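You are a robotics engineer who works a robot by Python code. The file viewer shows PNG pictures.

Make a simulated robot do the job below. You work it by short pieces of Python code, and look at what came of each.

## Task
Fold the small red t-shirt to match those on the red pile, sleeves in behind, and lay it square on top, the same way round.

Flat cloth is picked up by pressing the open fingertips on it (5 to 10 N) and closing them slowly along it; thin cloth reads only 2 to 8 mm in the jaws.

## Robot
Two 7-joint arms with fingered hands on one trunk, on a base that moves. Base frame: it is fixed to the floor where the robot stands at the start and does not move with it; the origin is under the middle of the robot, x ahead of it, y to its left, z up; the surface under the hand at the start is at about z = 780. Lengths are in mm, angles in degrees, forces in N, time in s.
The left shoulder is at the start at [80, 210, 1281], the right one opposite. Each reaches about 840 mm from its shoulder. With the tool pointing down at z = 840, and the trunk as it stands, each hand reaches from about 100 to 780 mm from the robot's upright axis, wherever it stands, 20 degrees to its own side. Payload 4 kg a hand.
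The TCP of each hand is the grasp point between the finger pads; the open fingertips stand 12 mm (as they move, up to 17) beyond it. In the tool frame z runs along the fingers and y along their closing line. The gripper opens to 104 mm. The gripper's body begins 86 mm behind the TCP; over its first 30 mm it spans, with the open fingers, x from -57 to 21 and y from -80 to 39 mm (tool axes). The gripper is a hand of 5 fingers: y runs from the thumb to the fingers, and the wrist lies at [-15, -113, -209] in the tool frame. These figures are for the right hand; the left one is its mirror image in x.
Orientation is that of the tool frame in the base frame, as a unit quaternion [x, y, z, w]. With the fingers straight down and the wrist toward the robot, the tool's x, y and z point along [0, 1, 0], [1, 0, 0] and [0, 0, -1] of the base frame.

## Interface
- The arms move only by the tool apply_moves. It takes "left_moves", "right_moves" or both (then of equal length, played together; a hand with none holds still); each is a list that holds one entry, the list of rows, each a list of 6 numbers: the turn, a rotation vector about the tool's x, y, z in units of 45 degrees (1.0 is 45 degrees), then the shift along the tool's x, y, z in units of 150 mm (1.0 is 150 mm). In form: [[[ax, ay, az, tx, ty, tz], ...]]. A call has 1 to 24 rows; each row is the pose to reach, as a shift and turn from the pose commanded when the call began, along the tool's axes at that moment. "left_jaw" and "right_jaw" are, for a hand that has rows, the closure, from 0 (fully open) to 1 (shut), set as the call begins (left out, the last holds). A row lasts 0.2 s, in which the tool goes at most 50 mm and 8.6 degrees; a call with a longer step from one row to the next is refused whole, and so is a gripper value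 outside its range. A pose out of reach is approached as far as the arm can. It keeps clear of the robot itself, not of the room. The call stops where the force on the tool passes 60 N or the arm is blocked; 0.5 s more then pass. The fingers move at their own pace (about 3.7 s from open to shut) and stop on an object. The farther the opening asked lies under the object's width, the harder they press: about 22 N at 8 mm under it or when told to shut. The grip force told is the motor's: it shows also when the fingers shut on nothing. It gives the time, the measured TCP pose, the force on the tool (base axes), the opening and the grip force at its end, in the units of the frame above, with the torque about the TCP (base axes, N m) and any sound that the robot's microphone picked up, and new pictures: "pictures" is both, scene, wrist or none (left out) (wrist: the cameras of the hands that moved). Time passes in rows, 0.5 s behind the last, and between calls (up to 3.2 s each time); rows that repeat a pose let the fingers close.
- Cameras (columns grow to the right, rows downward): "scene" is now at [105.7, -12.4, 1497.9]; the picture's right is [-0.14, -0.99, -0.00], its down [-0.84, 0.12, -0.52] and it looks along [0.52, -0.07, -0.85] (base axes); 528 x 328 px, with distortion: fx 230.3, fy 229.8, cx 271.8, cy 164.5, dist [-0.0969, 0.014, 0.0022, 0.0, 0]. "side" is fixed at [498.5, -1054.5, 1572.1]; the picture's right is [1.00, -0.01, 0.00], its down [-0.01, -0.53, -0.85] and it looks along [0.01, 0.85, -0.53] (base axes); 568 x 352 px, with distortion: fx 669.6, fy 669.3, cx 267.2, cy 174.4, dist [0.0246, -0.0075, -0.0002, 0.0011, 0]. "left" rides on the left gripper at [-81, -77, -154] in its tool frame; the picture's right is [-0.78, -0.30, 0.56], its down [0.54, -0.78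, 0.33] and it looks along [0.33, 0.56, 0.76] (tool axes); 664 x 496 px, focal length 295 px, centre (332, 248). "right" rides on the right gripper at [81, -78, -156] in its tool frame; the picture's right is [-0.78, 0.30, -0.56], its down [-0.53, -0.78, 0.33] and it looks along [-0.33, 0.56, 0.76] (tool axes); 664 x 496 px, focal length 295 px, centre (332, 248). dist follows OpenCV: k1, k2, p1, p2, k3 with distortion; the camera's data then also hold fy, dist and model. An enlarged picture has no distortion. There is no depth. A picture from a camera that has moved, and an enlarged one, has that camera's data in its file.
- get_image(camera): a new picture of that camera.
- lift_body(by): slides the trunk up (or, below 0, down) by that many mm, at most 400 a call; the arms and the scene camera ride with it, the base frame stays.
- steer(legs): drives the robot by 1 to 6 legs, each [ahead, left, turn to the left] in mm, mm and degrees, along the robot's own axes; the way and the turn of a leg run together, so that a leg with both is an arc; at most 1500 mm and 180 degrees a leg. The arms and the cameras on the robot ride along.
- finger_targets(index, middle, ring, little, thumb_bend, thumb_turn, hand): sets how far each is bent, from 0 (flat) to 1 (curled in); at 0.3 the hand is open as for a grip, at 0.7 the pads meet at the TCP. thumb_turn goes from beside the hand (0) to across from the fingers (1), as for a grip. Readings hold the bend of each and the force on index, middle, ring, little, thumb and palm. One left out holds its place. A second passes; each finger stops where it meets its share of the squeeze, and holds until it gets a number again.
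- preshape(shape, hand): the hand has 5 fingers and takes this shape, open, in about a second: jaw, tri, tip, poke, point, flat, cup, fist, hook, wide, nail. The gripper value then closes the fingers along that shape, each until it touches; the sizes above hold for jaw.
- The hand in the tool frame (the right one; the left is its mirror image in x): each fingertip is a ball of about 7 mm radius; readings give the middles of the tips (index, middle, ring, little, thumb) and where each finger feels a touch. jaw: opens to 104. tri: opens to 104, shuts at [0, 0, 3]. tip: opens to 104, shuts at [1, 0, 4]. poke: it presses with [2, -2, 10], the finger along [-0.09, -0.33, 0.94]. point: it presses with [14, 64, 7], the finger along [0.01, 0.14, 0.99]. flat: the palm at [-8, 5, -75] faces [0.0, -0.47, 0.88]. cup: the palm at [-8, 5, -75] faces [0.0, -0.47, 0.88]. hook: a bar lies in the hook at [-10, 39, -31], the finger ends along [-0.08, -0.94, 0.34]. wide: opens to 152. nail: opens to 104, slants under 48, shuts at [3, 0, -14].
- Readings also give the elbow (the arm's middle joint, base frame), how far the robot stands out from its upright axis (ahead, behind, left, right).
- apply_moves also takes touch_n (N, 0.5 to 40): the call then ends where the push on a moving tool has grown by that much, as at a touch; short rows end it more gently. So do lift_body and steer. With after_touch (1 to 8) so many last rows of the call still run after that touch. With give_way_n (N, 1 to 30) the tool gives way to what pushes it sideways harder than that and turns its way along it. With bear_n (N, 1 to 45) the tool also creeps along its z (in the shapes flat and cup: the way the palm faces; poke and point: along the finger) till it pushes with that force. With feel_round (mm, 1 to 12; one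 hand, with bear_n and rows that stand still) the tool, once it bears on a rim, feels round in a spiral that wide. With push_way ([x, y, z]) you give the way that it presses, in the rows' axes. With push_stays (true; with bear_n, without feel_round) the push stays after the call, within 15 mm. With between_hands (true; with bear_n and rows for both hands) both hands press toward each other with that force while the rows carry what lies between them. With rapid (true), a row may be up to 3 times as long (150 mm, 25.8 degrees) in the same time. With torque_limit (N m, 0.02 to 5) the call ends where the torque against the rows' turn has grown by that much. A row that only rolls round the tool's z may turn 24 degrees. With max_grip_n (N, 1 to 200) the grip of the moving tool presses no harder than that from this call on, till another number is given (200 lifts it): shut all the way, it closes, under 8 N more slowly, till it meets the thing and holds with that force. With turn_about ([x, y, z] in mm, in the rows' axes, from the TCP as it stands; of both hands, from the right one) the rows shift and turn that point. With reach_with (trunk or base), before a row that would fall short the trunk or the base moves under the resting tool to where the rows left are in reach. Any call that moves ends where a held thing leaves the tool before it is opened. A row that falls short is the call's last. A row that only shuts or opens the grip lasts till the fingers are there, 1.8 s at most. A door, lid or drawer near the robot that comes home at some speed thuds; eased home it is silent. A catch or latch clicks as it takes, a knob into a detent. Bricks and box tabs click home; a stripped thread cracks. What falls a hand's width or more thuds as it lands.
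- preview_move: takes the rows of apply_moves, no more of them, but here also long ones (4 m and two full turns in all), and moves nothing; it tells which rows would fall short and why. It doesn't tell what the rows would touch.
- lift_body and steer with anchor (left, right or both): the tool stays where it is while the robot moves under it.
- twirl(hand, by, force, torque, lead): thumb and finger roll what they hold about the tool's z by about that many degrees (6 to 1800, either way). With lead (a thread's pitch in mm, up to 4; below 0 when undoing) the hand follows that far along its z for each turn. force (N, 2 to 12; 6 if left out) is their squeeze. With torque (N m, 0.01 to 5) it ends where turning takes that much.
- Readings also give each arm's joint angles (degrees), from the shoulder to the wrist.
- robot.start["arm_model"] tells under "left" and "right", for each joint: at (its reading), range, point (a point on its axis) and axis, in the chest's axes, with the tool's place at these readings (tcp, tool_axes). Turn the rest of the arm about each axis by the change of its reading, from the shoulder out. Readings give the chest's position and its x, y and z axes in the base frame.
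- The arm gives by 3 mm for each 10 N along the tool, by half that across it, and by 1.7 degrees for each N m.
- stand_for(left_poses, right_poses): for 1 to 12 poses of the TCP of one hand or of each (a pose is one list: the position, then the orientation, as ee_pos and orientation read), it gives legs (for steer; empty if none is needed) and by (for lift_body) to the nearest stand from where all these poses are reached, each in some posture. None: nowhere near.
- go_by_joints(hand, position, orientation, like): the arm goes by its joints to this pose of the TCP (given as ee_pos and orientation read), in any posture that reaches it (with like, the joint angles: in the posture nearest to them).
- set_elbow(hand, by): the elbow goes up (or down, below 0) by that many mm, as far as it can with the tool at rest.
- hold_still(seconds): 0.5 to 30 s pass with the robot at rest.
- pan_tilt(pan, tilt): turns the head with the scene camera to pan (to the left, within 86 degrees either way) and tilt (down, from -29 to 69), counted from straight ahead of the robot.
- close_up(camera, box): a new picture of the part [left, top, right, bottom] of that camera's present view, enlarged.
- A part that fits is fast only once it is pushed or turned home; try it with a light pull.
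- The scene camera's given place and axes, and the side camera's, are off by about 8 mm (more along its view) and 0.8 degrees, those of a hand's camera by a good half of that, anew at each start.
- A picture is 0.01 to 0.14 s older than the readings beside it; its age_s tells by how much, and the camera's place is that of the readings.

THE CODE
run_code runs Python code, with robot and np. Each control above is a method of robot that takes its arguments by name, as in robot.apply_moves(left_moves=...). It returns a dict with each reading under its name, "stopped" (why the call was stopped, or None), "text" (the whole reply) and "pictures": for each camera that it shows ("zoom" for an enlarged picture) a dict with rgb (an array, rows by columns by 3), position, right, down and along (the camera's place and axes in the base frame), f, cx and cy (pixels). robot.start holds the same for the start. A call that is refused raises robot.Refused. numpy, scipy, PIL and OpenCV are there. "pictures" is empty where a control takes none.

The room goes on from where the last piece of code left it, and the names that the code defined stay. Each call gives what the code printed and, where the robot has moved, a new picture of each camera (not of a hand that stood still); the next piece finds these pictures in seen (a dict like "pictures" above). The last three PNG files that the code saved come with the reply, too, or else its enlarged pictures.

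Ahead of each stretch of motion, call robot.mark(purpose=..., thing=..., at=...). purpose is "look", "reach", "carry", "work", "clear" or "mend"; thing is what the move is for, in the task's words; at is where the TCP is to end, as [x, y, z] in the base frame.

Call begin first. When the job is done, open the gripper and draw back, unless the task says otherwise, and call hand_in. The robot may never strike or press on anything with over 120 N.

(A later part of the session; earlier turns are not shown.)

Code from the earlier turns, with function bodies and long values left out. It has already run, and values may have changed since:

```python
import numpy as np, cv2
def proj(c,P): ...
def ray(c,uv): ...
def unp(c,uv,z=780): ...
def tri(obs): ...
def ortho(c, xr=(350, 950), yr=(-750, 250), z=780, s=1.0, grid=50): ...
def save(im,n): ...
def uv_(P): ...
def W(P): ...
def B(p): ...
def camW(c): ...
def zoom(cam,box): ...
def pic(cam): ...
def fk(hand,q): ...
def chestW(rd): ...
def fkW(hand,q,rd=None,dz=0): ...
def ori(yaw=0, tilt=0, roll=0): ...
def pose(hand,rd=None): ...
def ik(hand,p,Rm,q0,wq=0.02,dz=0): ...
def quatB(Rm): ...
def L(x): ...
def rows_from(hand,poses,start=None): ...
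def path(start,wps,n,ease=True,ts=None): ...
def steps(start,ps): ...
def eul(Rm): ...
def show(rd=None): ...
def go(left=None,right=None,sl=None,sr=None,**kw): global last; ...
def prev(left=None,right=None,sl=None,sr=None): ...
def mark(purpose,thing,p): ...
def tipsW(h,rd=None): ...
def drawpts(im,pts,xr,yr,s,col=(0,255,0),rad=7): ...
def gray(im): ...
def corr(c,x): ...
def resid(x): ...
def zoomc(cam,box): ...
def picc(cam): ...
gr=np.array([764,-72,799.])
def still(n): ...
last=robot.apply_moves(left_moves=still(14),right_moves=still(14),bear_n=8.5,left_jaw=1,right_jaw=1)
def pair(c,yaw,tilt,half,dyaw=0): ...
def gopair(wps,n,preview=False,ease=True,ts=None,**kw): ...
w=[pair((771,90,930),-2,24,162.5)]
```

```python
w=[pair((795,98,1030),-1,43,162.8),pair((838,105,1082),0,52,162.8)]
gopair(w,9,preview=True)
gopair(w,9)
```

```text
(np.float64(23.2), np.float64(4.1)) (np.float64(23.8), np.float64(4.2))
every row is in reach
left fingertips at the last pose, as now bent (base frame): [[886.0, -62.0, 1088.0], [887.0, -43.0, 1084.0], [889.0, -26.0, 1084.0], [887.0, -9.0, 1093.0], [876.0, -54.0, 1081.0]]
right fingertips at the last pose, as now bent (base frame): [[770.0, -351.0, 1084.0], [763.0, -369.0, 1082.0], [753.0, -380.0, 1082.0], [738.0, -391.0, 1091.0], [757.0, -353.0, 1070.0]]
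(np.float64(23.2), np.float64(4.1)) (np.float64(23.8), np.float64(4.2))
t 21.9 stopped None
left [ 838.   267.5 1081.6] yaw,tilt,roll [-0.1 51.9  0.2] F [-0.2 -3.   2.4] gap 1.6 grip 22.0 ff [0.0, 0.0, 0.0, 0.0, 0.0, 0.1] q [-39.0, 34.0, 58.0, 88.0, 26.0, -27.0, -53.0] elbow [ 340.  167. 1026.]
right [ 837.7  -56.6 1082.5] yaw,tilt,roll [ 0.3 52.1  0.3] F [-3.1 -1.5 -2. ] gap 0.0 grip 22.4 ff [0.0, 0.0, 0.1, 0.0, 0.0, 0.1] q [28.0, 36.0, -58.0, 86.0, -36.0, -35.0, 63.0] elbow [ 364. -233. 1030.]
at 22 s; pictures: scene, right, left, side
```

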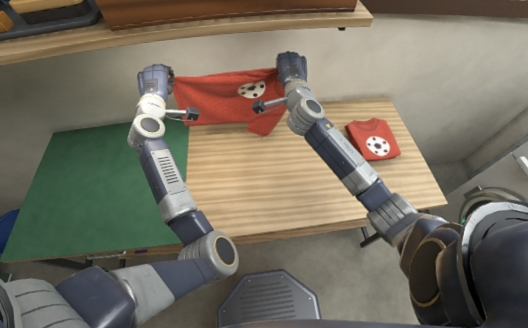

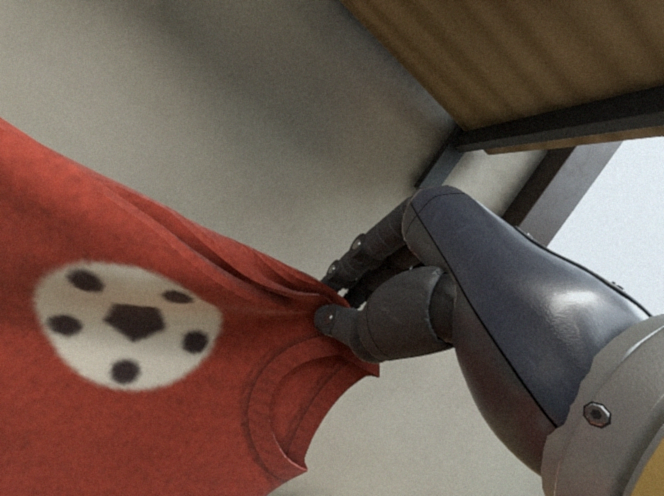

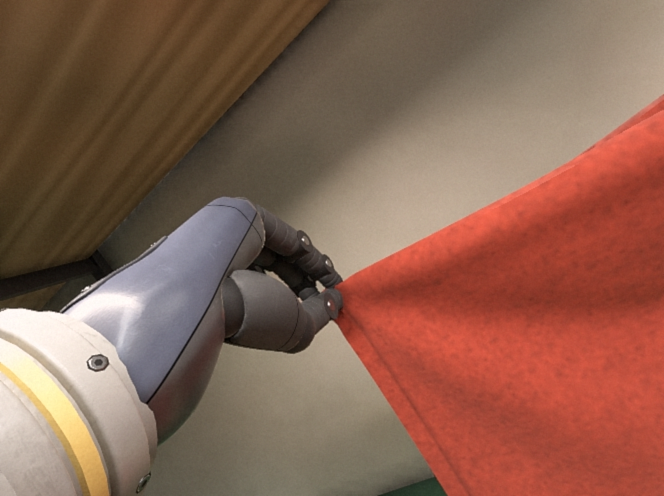

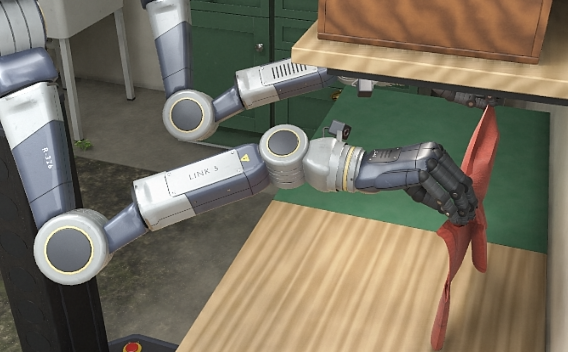

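```python
za=zoomc('side',[380,170,560,352]); zb=zoomc('scene',[160,50,330,160])
w=[pair((770,105,1035),0,50,162.8),pair((640,105,905),0,47,162.8),pair((535,105,803),0,45,162.8)]
gopair(w,18,preview=True)
```

```text
(np.float64(28.8), np.float64(0.5)) (np.float64(28.8), np.float64(0.5))
every row is in reach
left fingertips at the last pose, as now bent (base frame): [[604.0, 46.0, 808.0], [605.0, 65.0, 804.0], [607.0, 82.0, 804.0], [605.0, 98.0, 814.0], [595.0, 54.0, 803.0]]
right fingertips at the last pose, as now bent (base frame): [[488.0, -246.0, 804.0], [480.0, -263.0, 802.0], [469.0, -274.0, 802.0], [456.0, -285.0, 812.0], [472.0, -246.0, 792.0]]
at 24 s; pictures: scene, side, 039_zoom.png, 040_zoom.png
```

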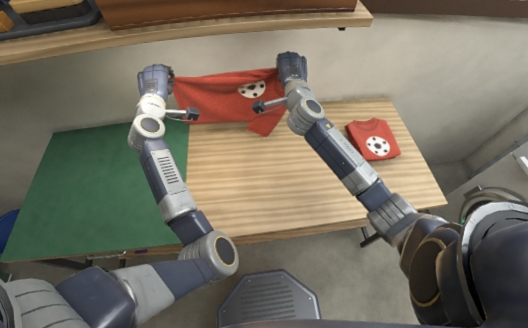

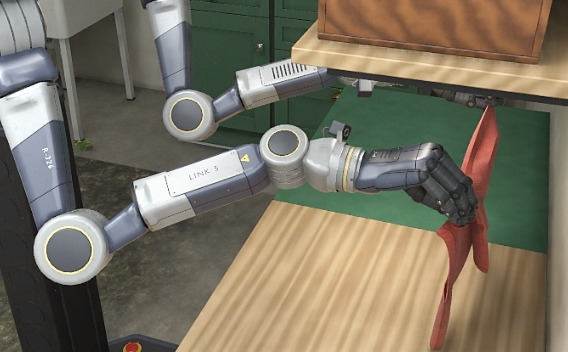

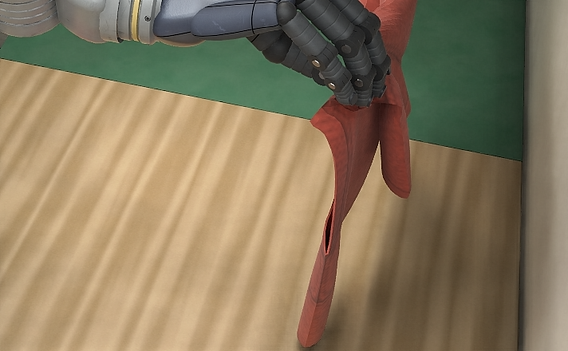

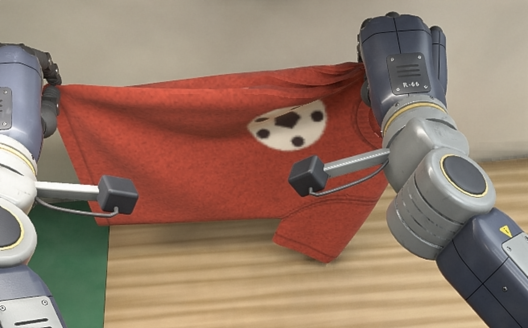

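```python
print(tri([(za,(308,346)),(zb,(326,262))])); print(tri([(za,(311,122)),(picc('right'),(305,468))]))
```

```text
(array([833.20120566,  -1.93823917, 770.68305934]), [array([-0.6,  0.4]), array([-0.2, -0.4])])
(array([ 797.68429009,  -60.23221375, 1023.36198045]), [array([-21. ,  11.1]), array([ -5.3, -38.3])])
at 24 s; pictures: none, as the robot has not moved
```

```python
w=[pair((770,103,1043),0,50,162.8),pair((645,100,912),0,46,162.8),pair((545,98,803),0,40,162.8)]
mark("work","small red t-shirt",(545,-65,803))
gopair(w,20)
```

```text
(np.float64(25.8), np.float64(0.9)) (np.float64(25.8), np.float64(0.9))
t 30.1 stopped None
left [546.3 260.2 802.8] yaw,tilt,roll [ 0.1 40.  -0.1] F [ 1.5 -1.5  4. ] gap 1.4 grip 22.2 ff [0.0, 0.0, 0.0, 0.0, 0.1, 0.1] q [16.0, -31.0, -6.0, 88.0, -27.0, 20.0, 20.0] elbow [  63.  236. 1032.]
right [545.1 -66.3 801.8] yaw,tilt,roll [-0.2 40.  -0.4] F [-0.8 -1.2  1. ] gap 0.0 grip 22.0 ff [0.0, 0.1, 0.0, 0.0, 0.0, 0.0] q [26.0, -33.0, -20.0, 87.0, -17.0, 20.0, 3.0] elbow [  62.  -67. 1039.]
at 30 s; pictures: scene, right, left, side
```

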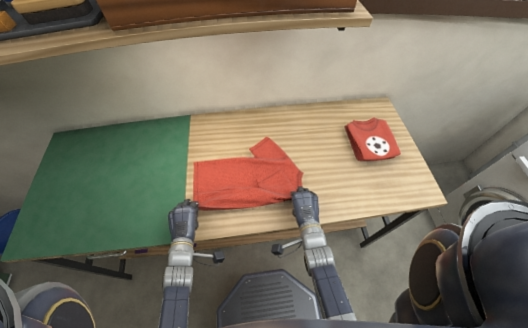

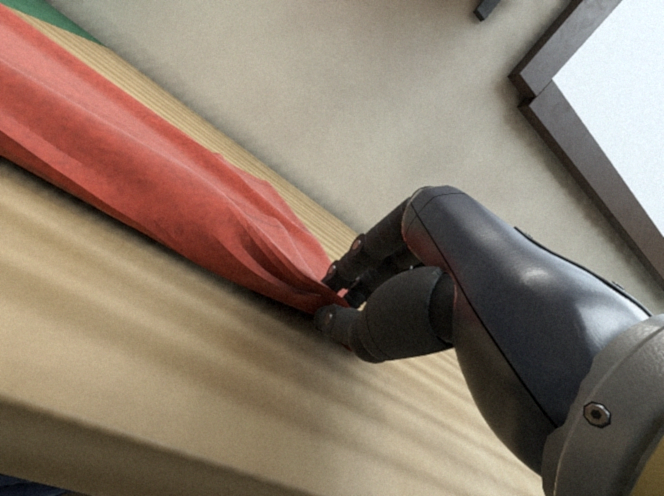

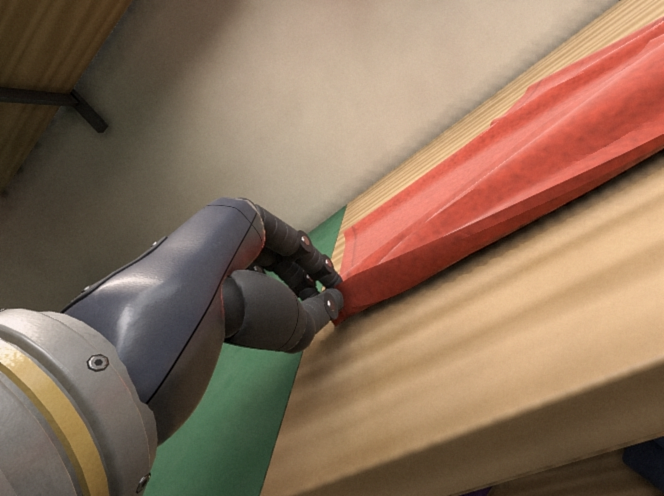

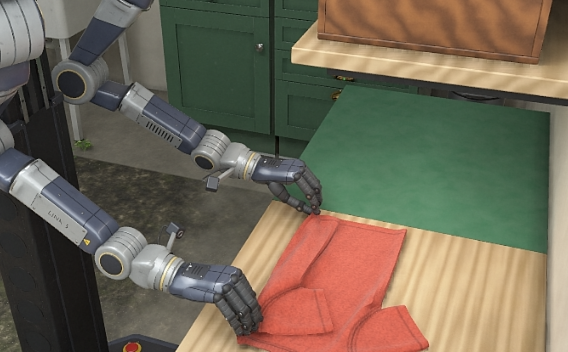

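```python
def look(box_scene=[175,120,325,230],box_side=[210,190,470,352],xr=(470,880),yr=(-150,320),z=783):
    global zsc,zsd
    zsc=zoomc('scene',box_scene); zsd=zoomc('side',box_side)
    save(ortho(zsc,xr,yr,z=z,s=2),'a.png'); save(zsd['rgb'],'b.png'); save(ortho(zsd,xr,yr,z=z,s=2),'c.png')
look()
```

```text
at 30 s; pictures: a.png, b.png, c.png
```

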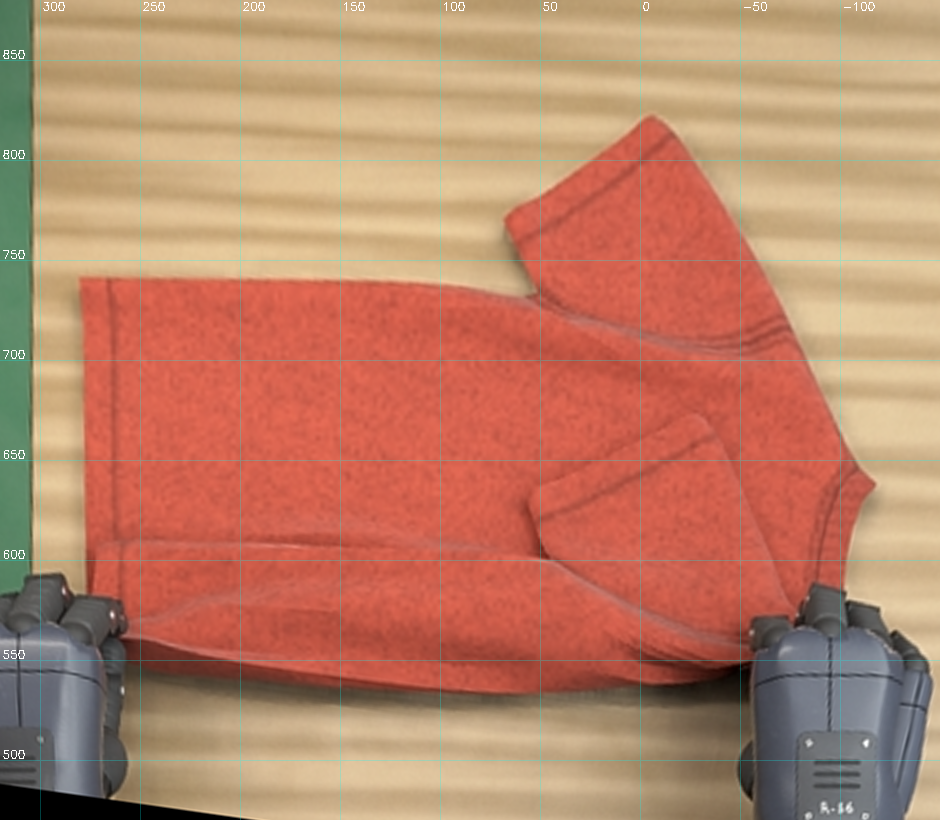

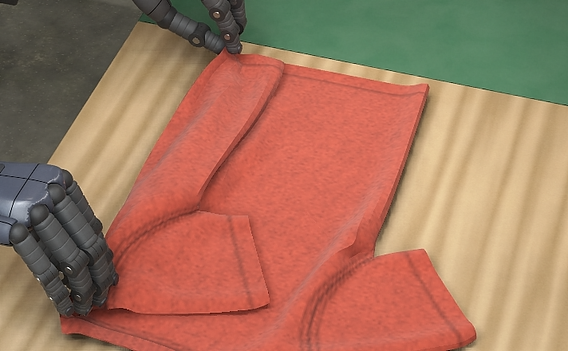

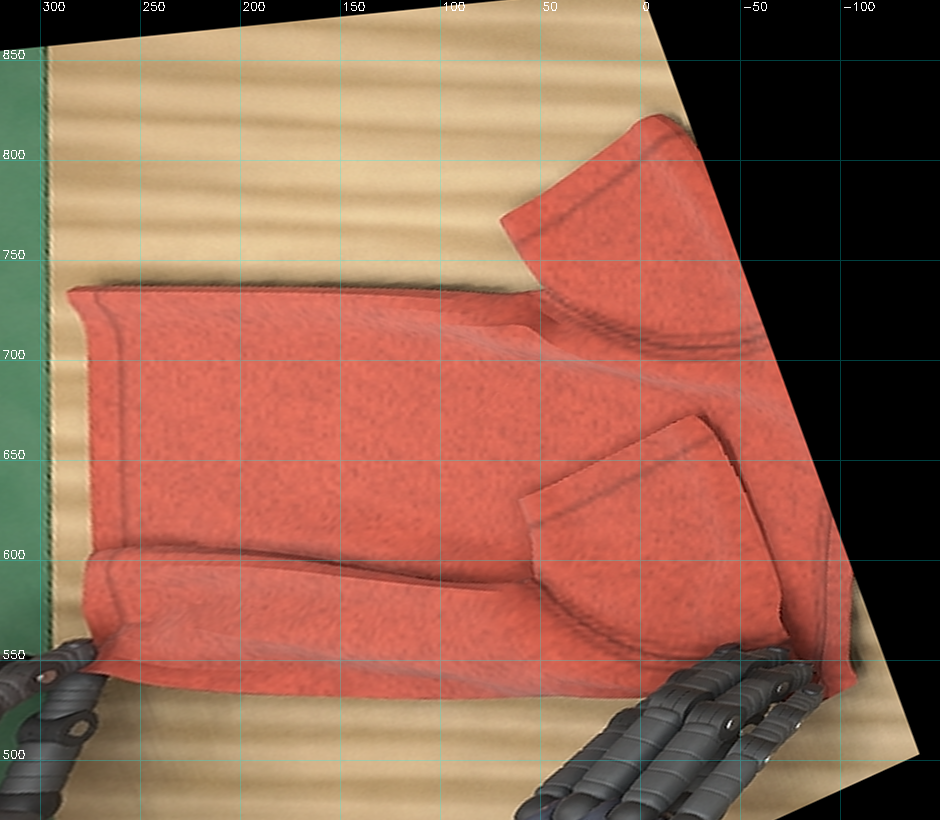

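```python
mark("clear","small red t-shirt",(505,-65,835))
w=[pair((543,97,806),0,38,163),pair((505,97,835),0,25,163)]
gopair(w,8,ts=[0.5,1],ease=False,left_jaw=0.68,right_jaw=0.68)
look()
```

```text
(np.float64(16.8), np.float64(4.5)) (np.float64(16.9), np.float64(4.5))
t 32.3 stopped None
left [503.8 260.  835. ] yaw,tilt,roll [ 0.1 25.3 -0.3] F [ 2.  -0.6  0.9] gap 33.1 grip 0.1 ff [0.1, 0.0, 0.0, 0.0, 0.1, 0.0] q [-5.0, -39.0, 0.0, 109.0, -25.0, -9.0, 28.0] elbow [  24.  297. 1059.]
right [504.  -66.6 835.6] yaw,tilt,roll [ 0.2 25.1  0.2] F [ 1.  -3.1 -1.7] gap 31.9 grip 0.1 ff [0.0, 0.1, 0.1, 0.2, 0.1, 0.0] q [17.0, -40.0, -18.0, 108.0, -18.0, -7.0, 6.0] elbow [  25.  -84. 1064.]
at 32 s; pictures: scene, right, left, side, a.png, b.png, c.png
```

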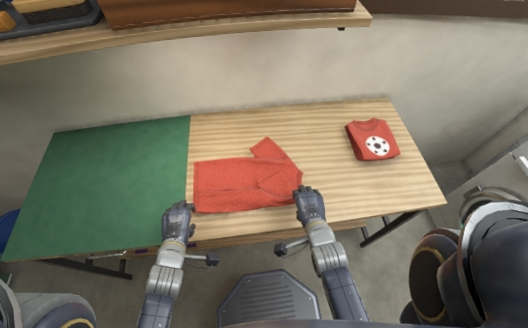

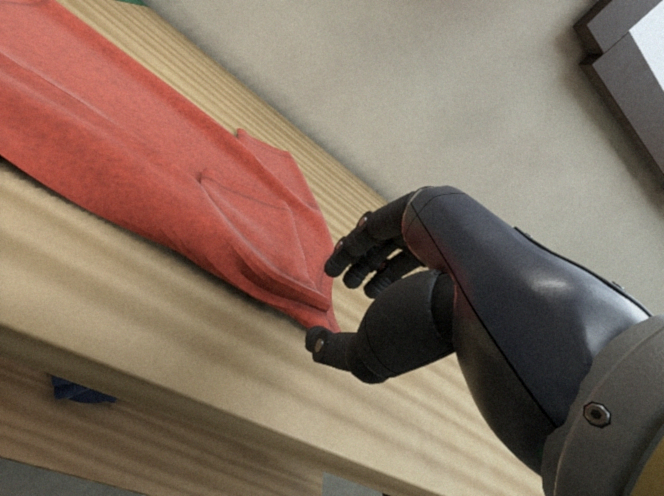

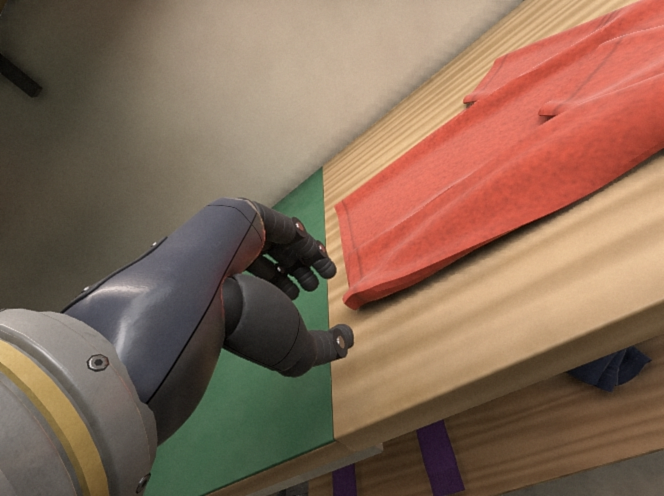

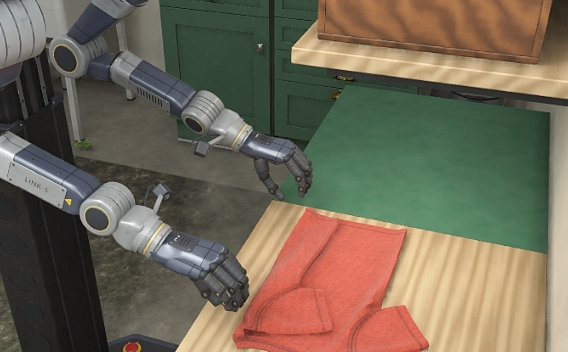

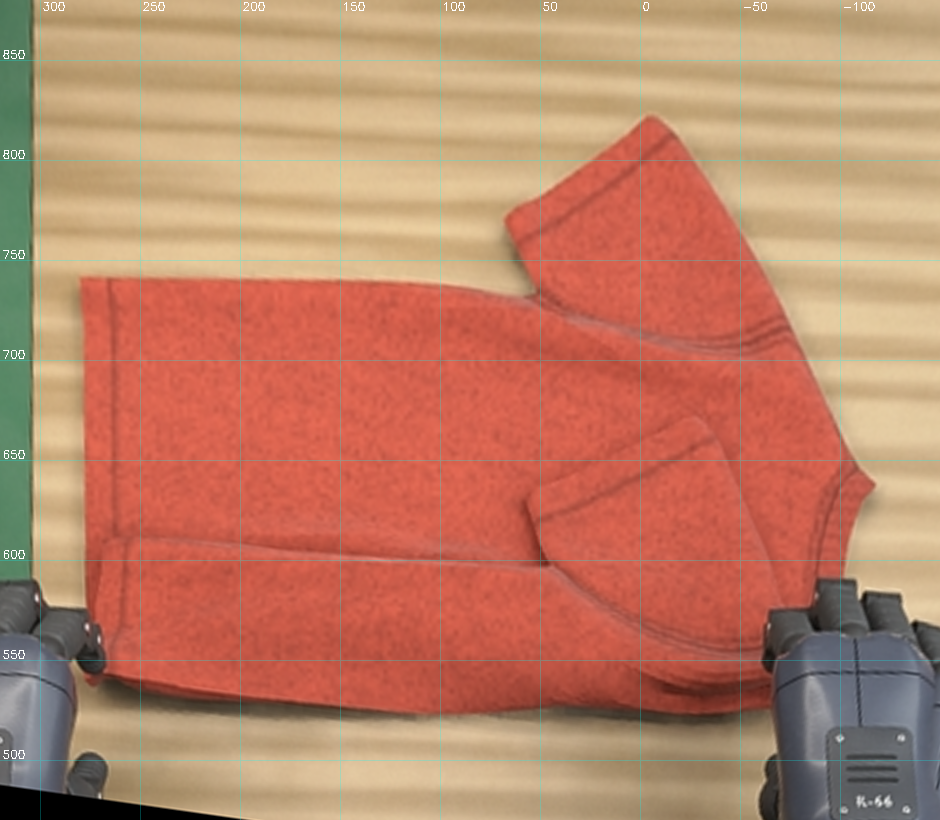

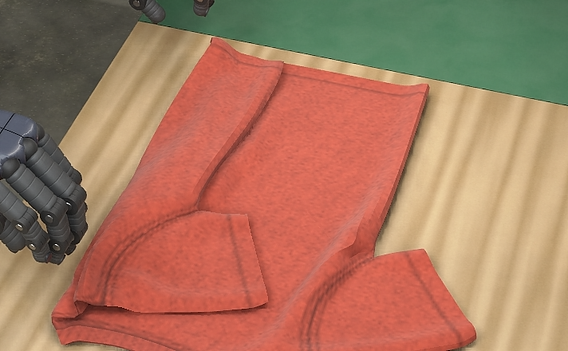

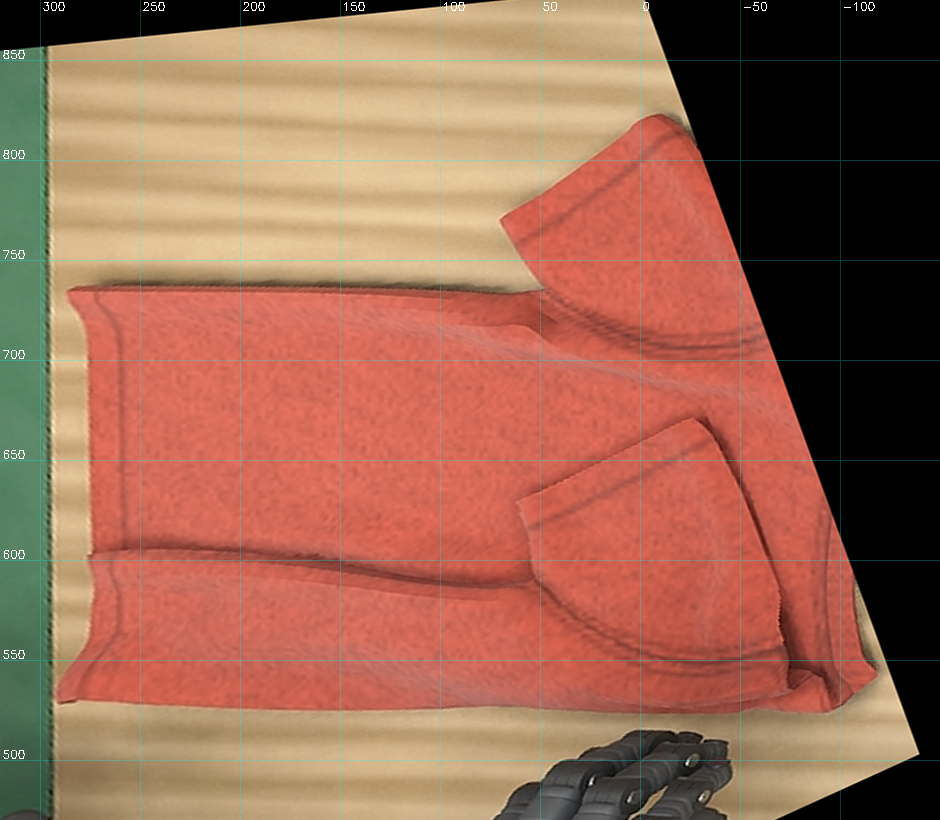

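```python
def mosaic(cam,boxes): return [zoomc(cam,b) for b in boxes]
def ortho_m(cs,xr,yr,z,s):
    out=None
    for c in cs:
        o=ortho(c,xr,yr,z=z,s=s,grid=0)
        if out is None: out=o
        else:
            m=cv2.dilate((out.sum(-1)==0).astype(np.uint8),np.ones((7,7)))>0; m&=cv2.erode((o.sum(-1)>0).astype(np.uint8),np.ones((5,5)))>0; out[m]=o[m]
    return out
def stereo(A,Bc,xr,yr,zs_,s=1.5,win=9):
    sc=[]
    for z in zs_:
        ims=[]
        for cs in (A,Bc):
            g=np.log(ortho_m(cs,xr,yr,z,s).astype(np.float32).sum(-1)+20)
            g=cv2.GaussianBlur(g,(0,0),1.0*s)-cv2.GaussianBlur(g,(0,0),3*s); g=np.clip(g,-.03,.03); ims.append(g)
        a,b=ims; G=lambda x:cv2.GaussianBlur(x,(0,0),win*s*0.6)
        sc.append(G(a*b)/np.sqrt(G(a*a)*G(b*b)+1e-12))
    sc=np.array(sc); return np.array(zs_)[sc.argmax(0)],sc.max(0)
def hmap(H,C,xr,yr,s,lo=775,hi=810,thr=0.45):
    im=cv2.applyColorMap(np.clip((H-lo)/(hi-lo)*255,0,255).astype(np.uint8),cv2.COLORMAP_JET)[...,::-1].copy(); im[C<thr]=0
    im=cv2.resize(im,None,fx=2/s,fy=2/s,interpolation=cv2.INTER_NEAREST)
    for u in range(int(np.ceil(xr[0]/20))*20,xr[1],20):
        for v in range(int(np.ceil(yr[0]/25))*25,yr[1],25):
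            i,j=int((xr[1]-u)*s),int((yr[1]-v)*s)
            if i<H.shape[0] and j<H.shape[1] and C[i,j]>thr: cv2.putText(im,str(int(H[i,j])),(int((yr[1]-v)*2)-12,int((xr[1]-u)*2)+4),0,.36,(255,255,255),1)
    return im
A=mosaic('scene',[[188,150,258,220],[240,135,310,215]]); Bs=mosaic('side',[[250,200,420,300],[220,262,400,352]])
xr,yr=(490,770),(-140,300)
H,C=stereo(A,Bs,xr,yr,np.arange(770,815,1.))
save(hmap(H,C,xr,yr,1.5),'a.png')
save(zoomc('right',[180,150,360,345])['rgb'],'b.png'); save(zoomc('left',[320,170,520,320])['rgb'],'c.png')
```

```text
at 32 s; pictures: a.png, b.png, c.png
```

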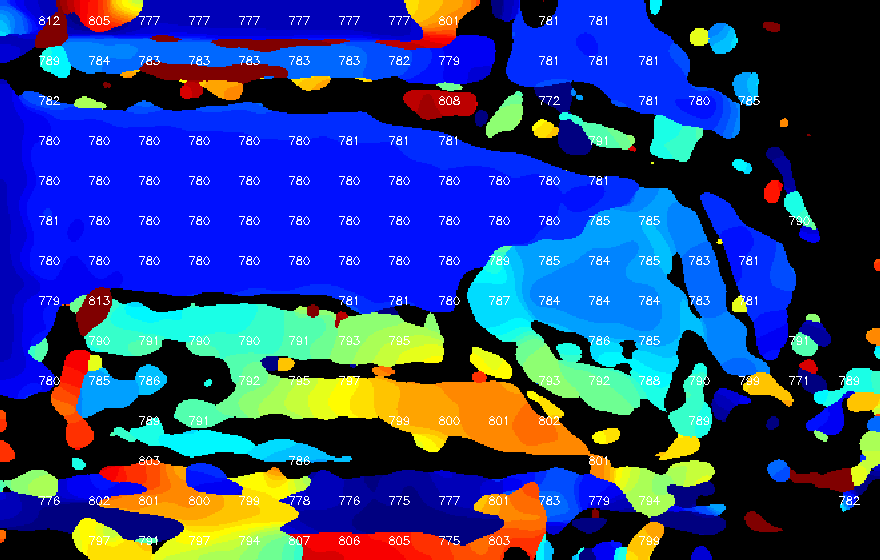

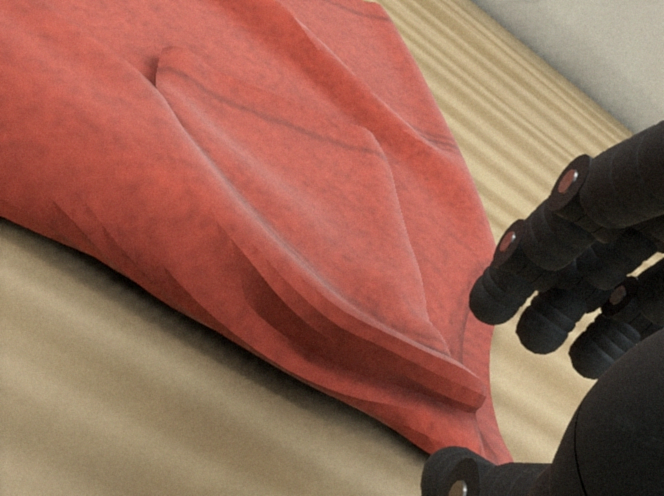

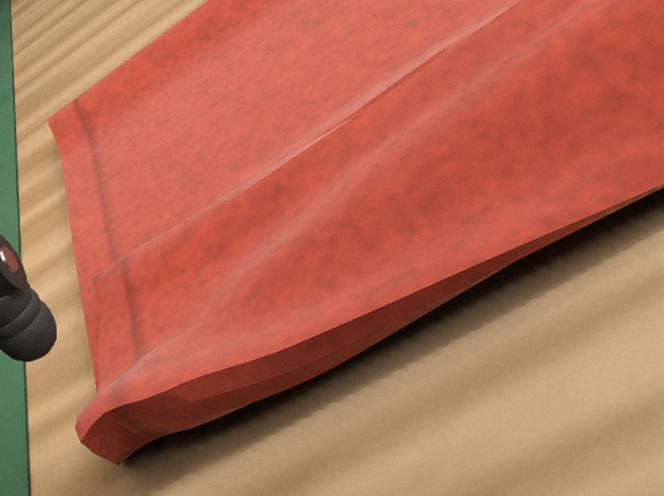

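```python
RL=ori(-8,0); RR=ori(8,0)
def tcp_for(tip_uvz,Rm,tip_tool): return np.array(tip_uvz,float)-Rm@np.array(tip_tool,float)
tl=tcp_for((619,238,784.5+7),RL,(3,53,4)); tr=tcp_for((598,8,786.5+7),RR,(-3,53,4))
print(tl,tr)
mark("mend","small red t-shirt",tr)
w=[((tl+[-8,3,34],ori(-7,4)),(tr+[-6,-8,34],ori(7,4))),((tl,RL),(tr,RR))]
gopair(w,11,ts=[0.65,1],left_jaw=0.12,right_jaw=0.12)
print(np.round(tipsW('left'),1),np.round(tipsW('right'),1))
```

```text
[566.09827305 242.40537014 795.5       ] [545.09827305   3.59462986 797.5       ]
(np.float64(10.3), np.float64(3.9)) (np.float64(12.9), np.float64(3.9))
t 35.4 stopped None
left [567.3 242.2 794.7] yaw,tilt,roll [-8.2  0.1  0.1] F [-0.6 -0.6  2.8] gap 93.2 grip 0.0 ff [0.0, 0.0, 0.0, 0.0, 0.0, 0.0] q [-35.0, -11.0, 28.0, 99.0, 5.0, -52.0, -0.0] elbow [159. 317. 990.]
right [546.4   3.6 797. ] yaw,tilt,roll [ 8.  -0.1 -0.2] F [-0.9 -3.6  1.2] gap 91.6 grip 0.1 ff [0.1, 0.0, 0.0, 0.1, 0.0, 0.0] q [26.0, -12.0, -45.0, 98.0, -17.0, -53.0, 13.0] elbow [ 149. -118.  990.]
[[619.4 228.2 791.3]
 [619.9 246.  790.1]
 [623.8 262.7 794.6]
 [625.8 276.  812.2]
 [513.6 249.5 792.3]] [[ 5.978e+02  1.700e+01  7.930e+02]
 [ 5.998e+02  4.000e-01  7.930e+02]
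 [ 6.032e+02 -1.520e+01  7.968e+02]
 [ 6.046e+02 -3.130e+01  8.127e+02]
 [ 4.927e+02 -4.200e+00  7.937e+02]]
at 35 s; pictures: scene, right, left, side
```

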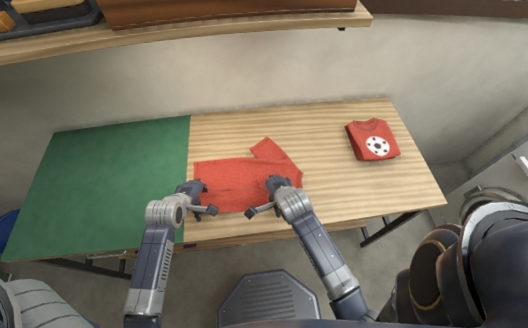

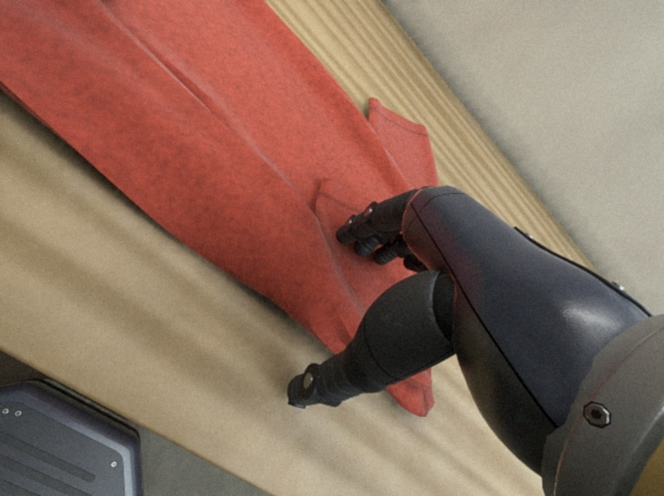

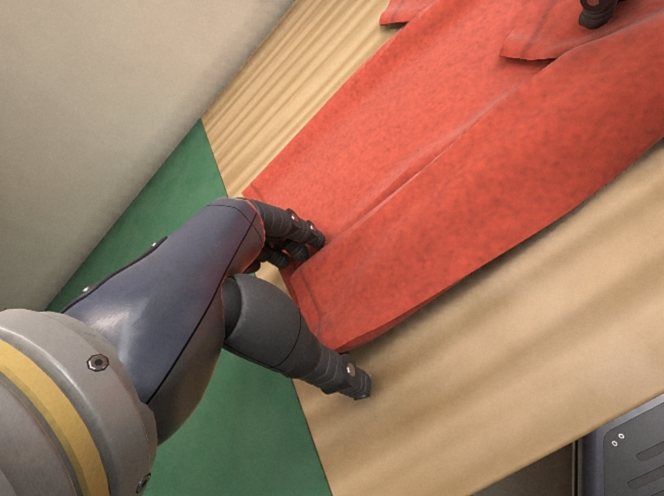

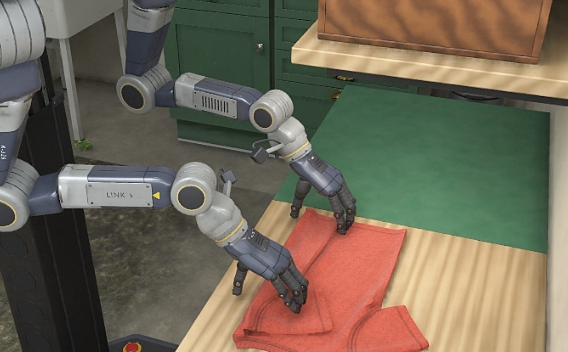

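```python
def shift(dl,dr,n,**kw):
    pl,Rl=pose('left'); pr,Rr=pose('right')
    return gopair([((pl+dl,Rl),(pr+dr,Rr))],n,**kw)
mark("mend","small red t-shirt",pose('right')[0]+[-30,0,0])
shift([-30,0,0.3],[-30,0,0],6)
look()
```

```text
(np.float64(6.1), np.float64(0.0)) (np.float64(6.1), np.float64(0.0))
t 36.9 stopped None
left [537.1 242.3 795.6] yaw,tilt,roll [-8.2  0.1  0.1] F [ 1.7 -0.1  1.9] gap 93.4 grip 0.0 ff [0.0, 0.0, 0.0, 0.0, 0.0, 0.1] q [-35.0, -18.0, 24.0, 104.0, 4.0, -50.0, 5.0] elbow [ 132.  337. 1001.]
right [516.    3.8 796.6] yaw,tilt,roll [ 8.  -0.1 -0.2] F [-0.3 -1.3 -1.3] gap 92.0 grip 0.0 ff [0.0, 0.1, 0.0, 0.1, 0.0, 0.0] q [24.0, -20.0, -41.0, 102.0, -19.0, -50.0, 10.0] elbow [ 115. -104. 1003.]
at 37 s; pictures: scene, right, left, side, a.png, b.png, c.png
```

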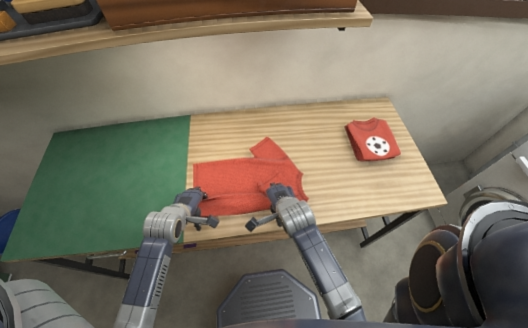

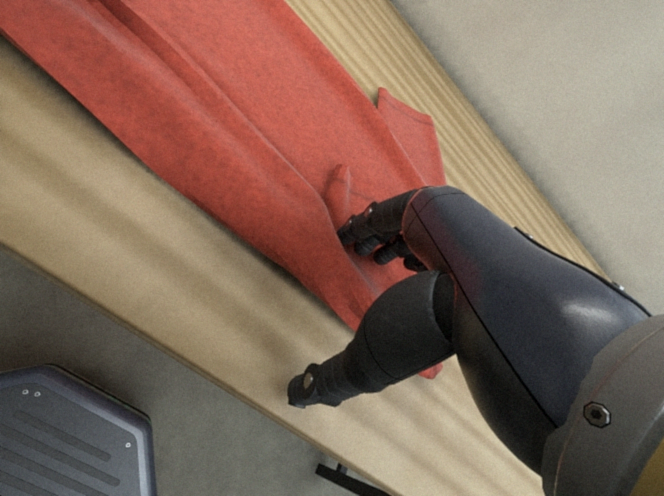

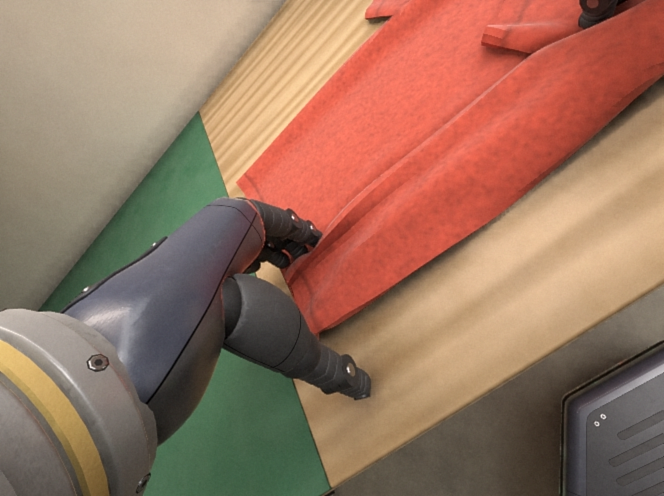

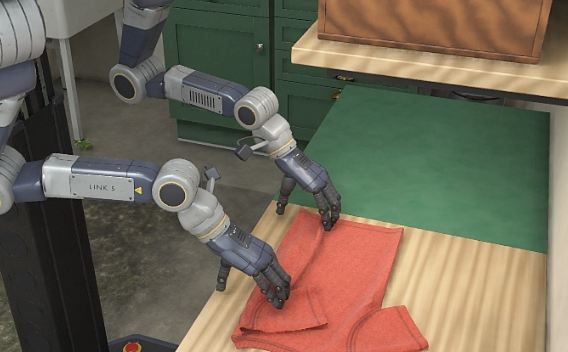

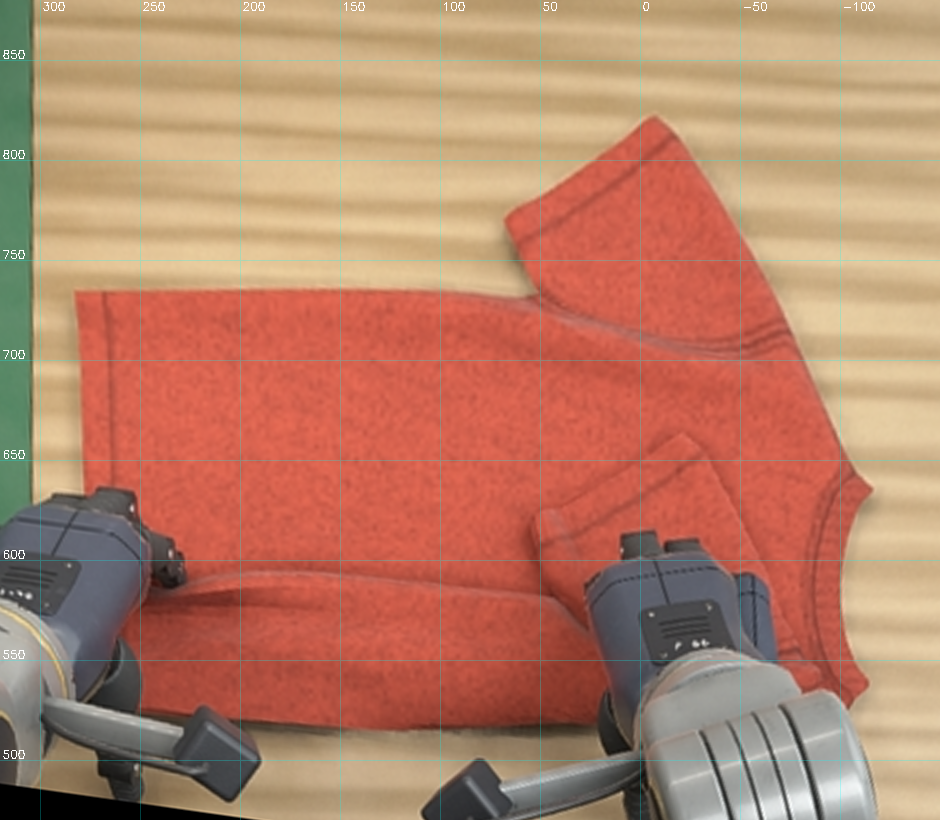

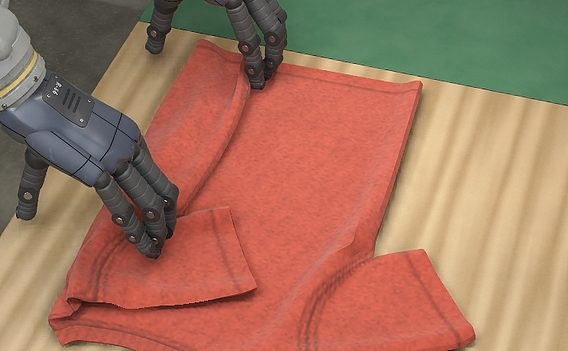

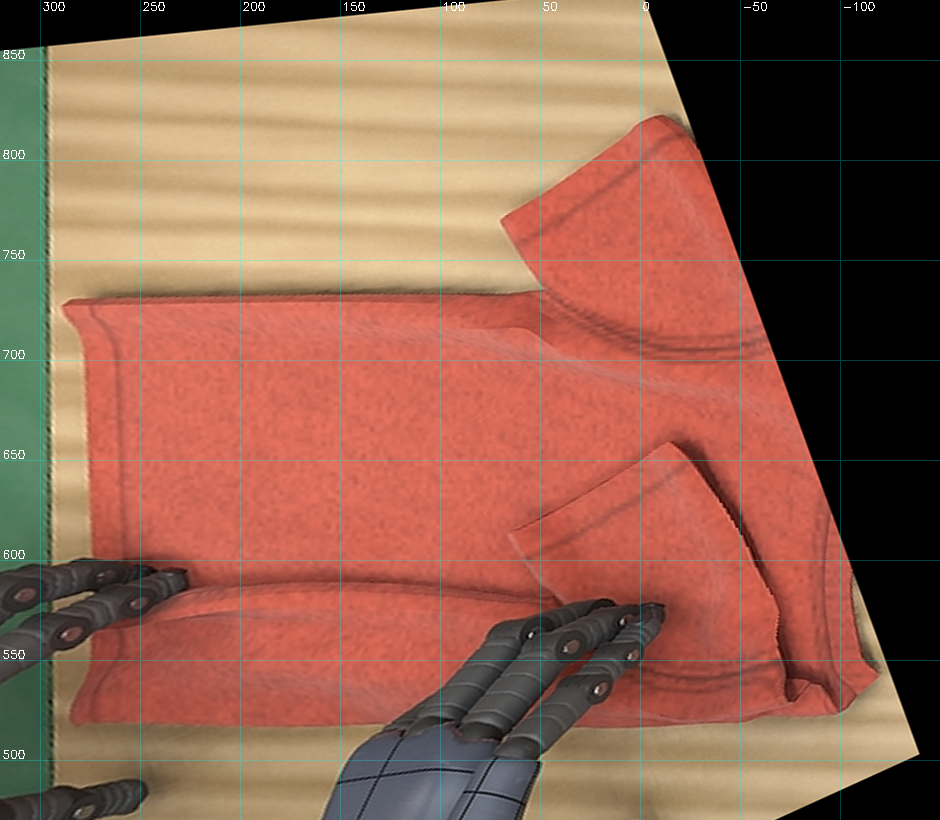

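```python
mark("mend","small red t-shirt",pose('right')[0]+[-30,0,0])
shift([-30,0,2.5],[-30,-4,0.3],6)
look()
```

```text
(np.float64(6.1), np.float64(0.0)) (np.float64(6.2), np.float64(0.0))
t 38.5 stopped None
left [507.  242.4 798.5] yaw,tilt,roll [-8.2  0.1  0.1] F [ 3.5 -0.5  1.8] gap 93.4 grip 0.0 ff [0.1, 0.0, 0.1, 0.0, 0.1, 0.1] q [-36.0, -24.0, 21.0, 108.0, 2.0, -48.0, 10.0] elbow [ 107.  357. 1015.]
right [ 4.859e+02 -3.000e-01  7.977e+02] yaw,tilt,roll [ 8.  -0.1 -0.2] F [ 1.3 -0.9 -0.2] gap 92.0 grip 0.0 ff [0.0, 0.0, 0.0, 0.1, 0.0, 0.0] q [22.0, -27.0, -37.0, 106.0, -20.0, -47.0, 7.0] elbow [  82.  -95. 1020.]
at 39 s; pictures: scene, right, left, side, a.png, b.png, c.png
```

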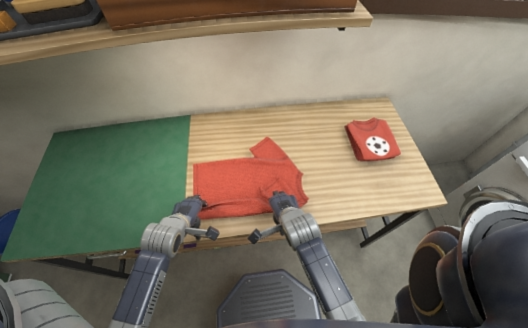

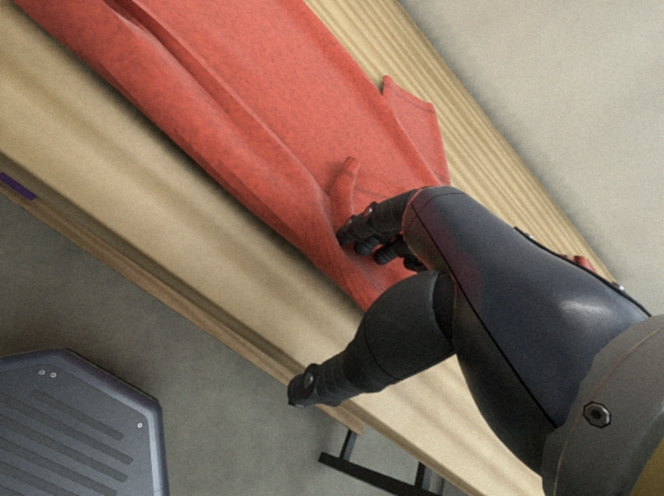

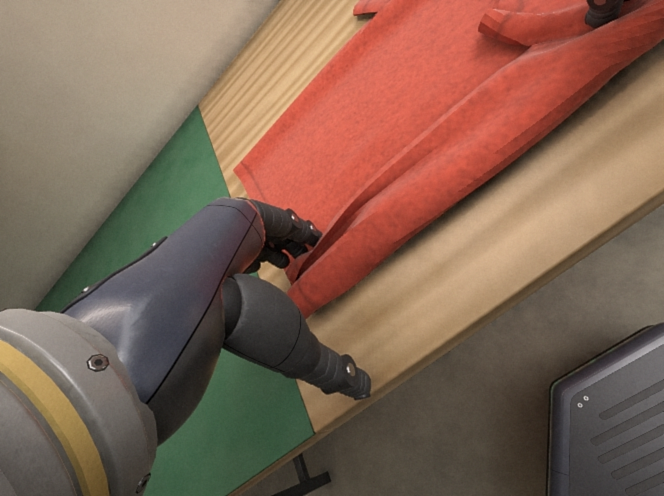

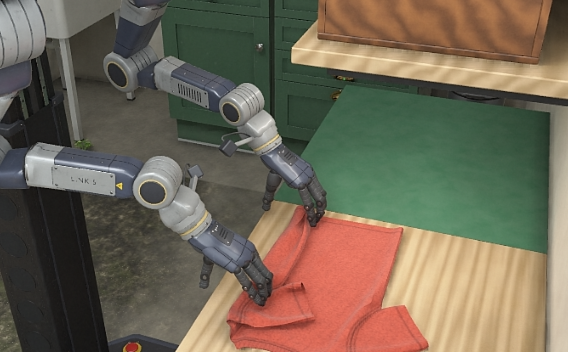

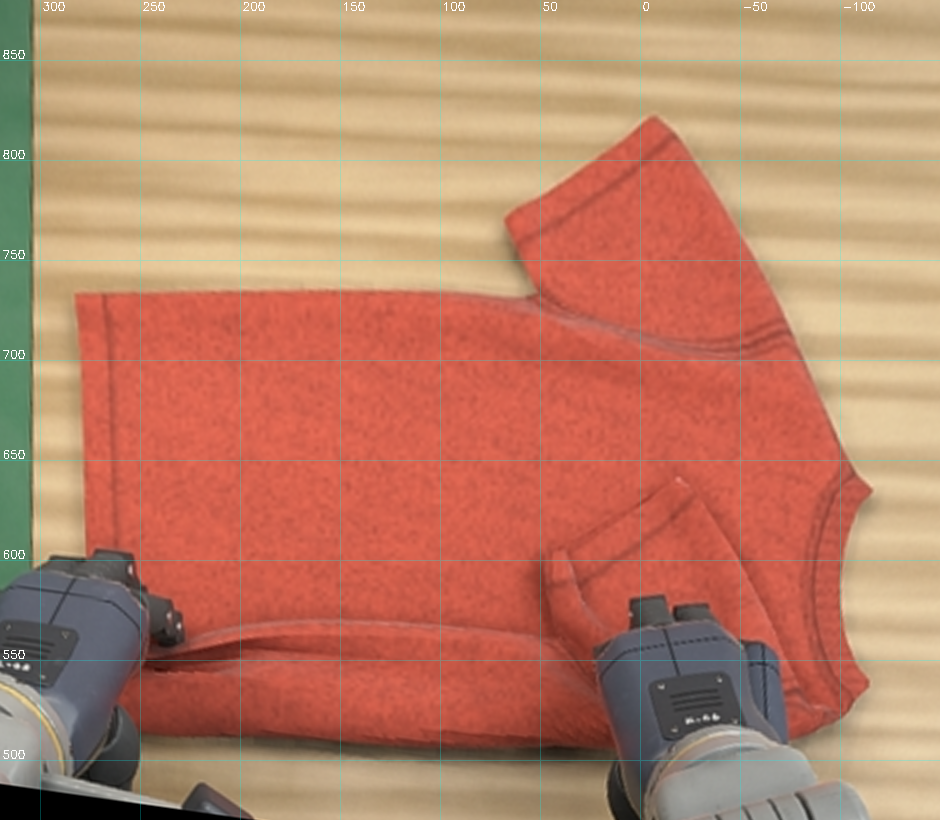

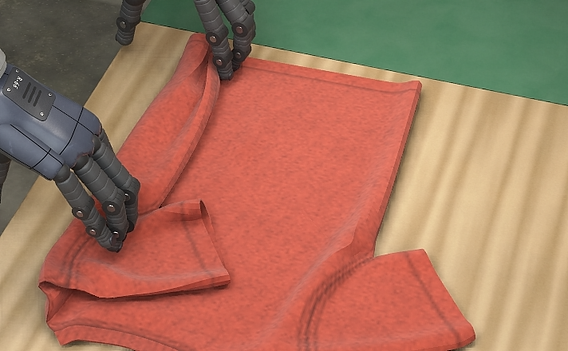

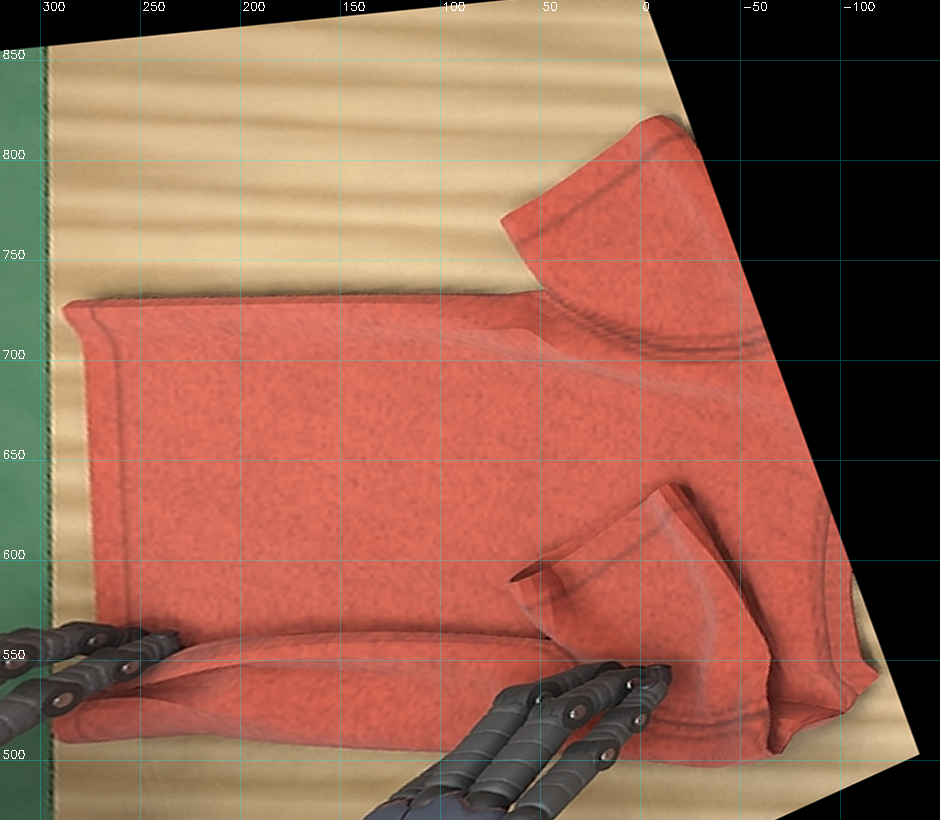

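```python
R00=ori(0,0)
pl0,_=pose('left'); pr0,_=pose('right')
gl=np.array([724,256,822.]); gr=np.array([784,4,822.])
mark("reach","far sleeve and side of the t-shirt",gr)
w=[((pl0+[0,0,32],RL),(pr0+[2,0,34],RR)),(((610,250,850),ori(-4,0)),((620,2,852),ori(4,0))),((gl,R00),(gr,R00))]
gopair(w,13,ts=[0.25,0.6,1],left_jaw=0.72,right_jaw=0.66)
look()
```

```text
(np.float64(37.2), np.float64(1.4)) (np.float64(47.3), np.float64(1.4))
t 41.8 stopped None
left [723.5 256.1 820.9] yaw,tilt,roll [-0.  -0.4  0.2] F [ 1.5 -0.8  0.7] gap 31.0 grip 0.0 ff [0.0, 0.0, 0.0, 0.0, 0.0, 0.1] q [-26.0, 23.0, 36.0, 74.0, -8.0, -56.0, -10.0] elbow [313. 224. 998.]
right [783.6   3.9 822. ] yaw,tilt,roll [-0.1  0.   0.3] F [-0.4 -0.9 -2. ] gap 35.5 grip 0.1 ff [0.1, 0.0, 0.0, 0.1, 0.0, 0.1] q [5.0, 42.0, -46.0, 52.0, 7.0, -53.0, 39.0] elbow [ 412. -170. 1047.]
at 42 s; pictures: scene, right, left, side, a.png, b.png, c.png
```

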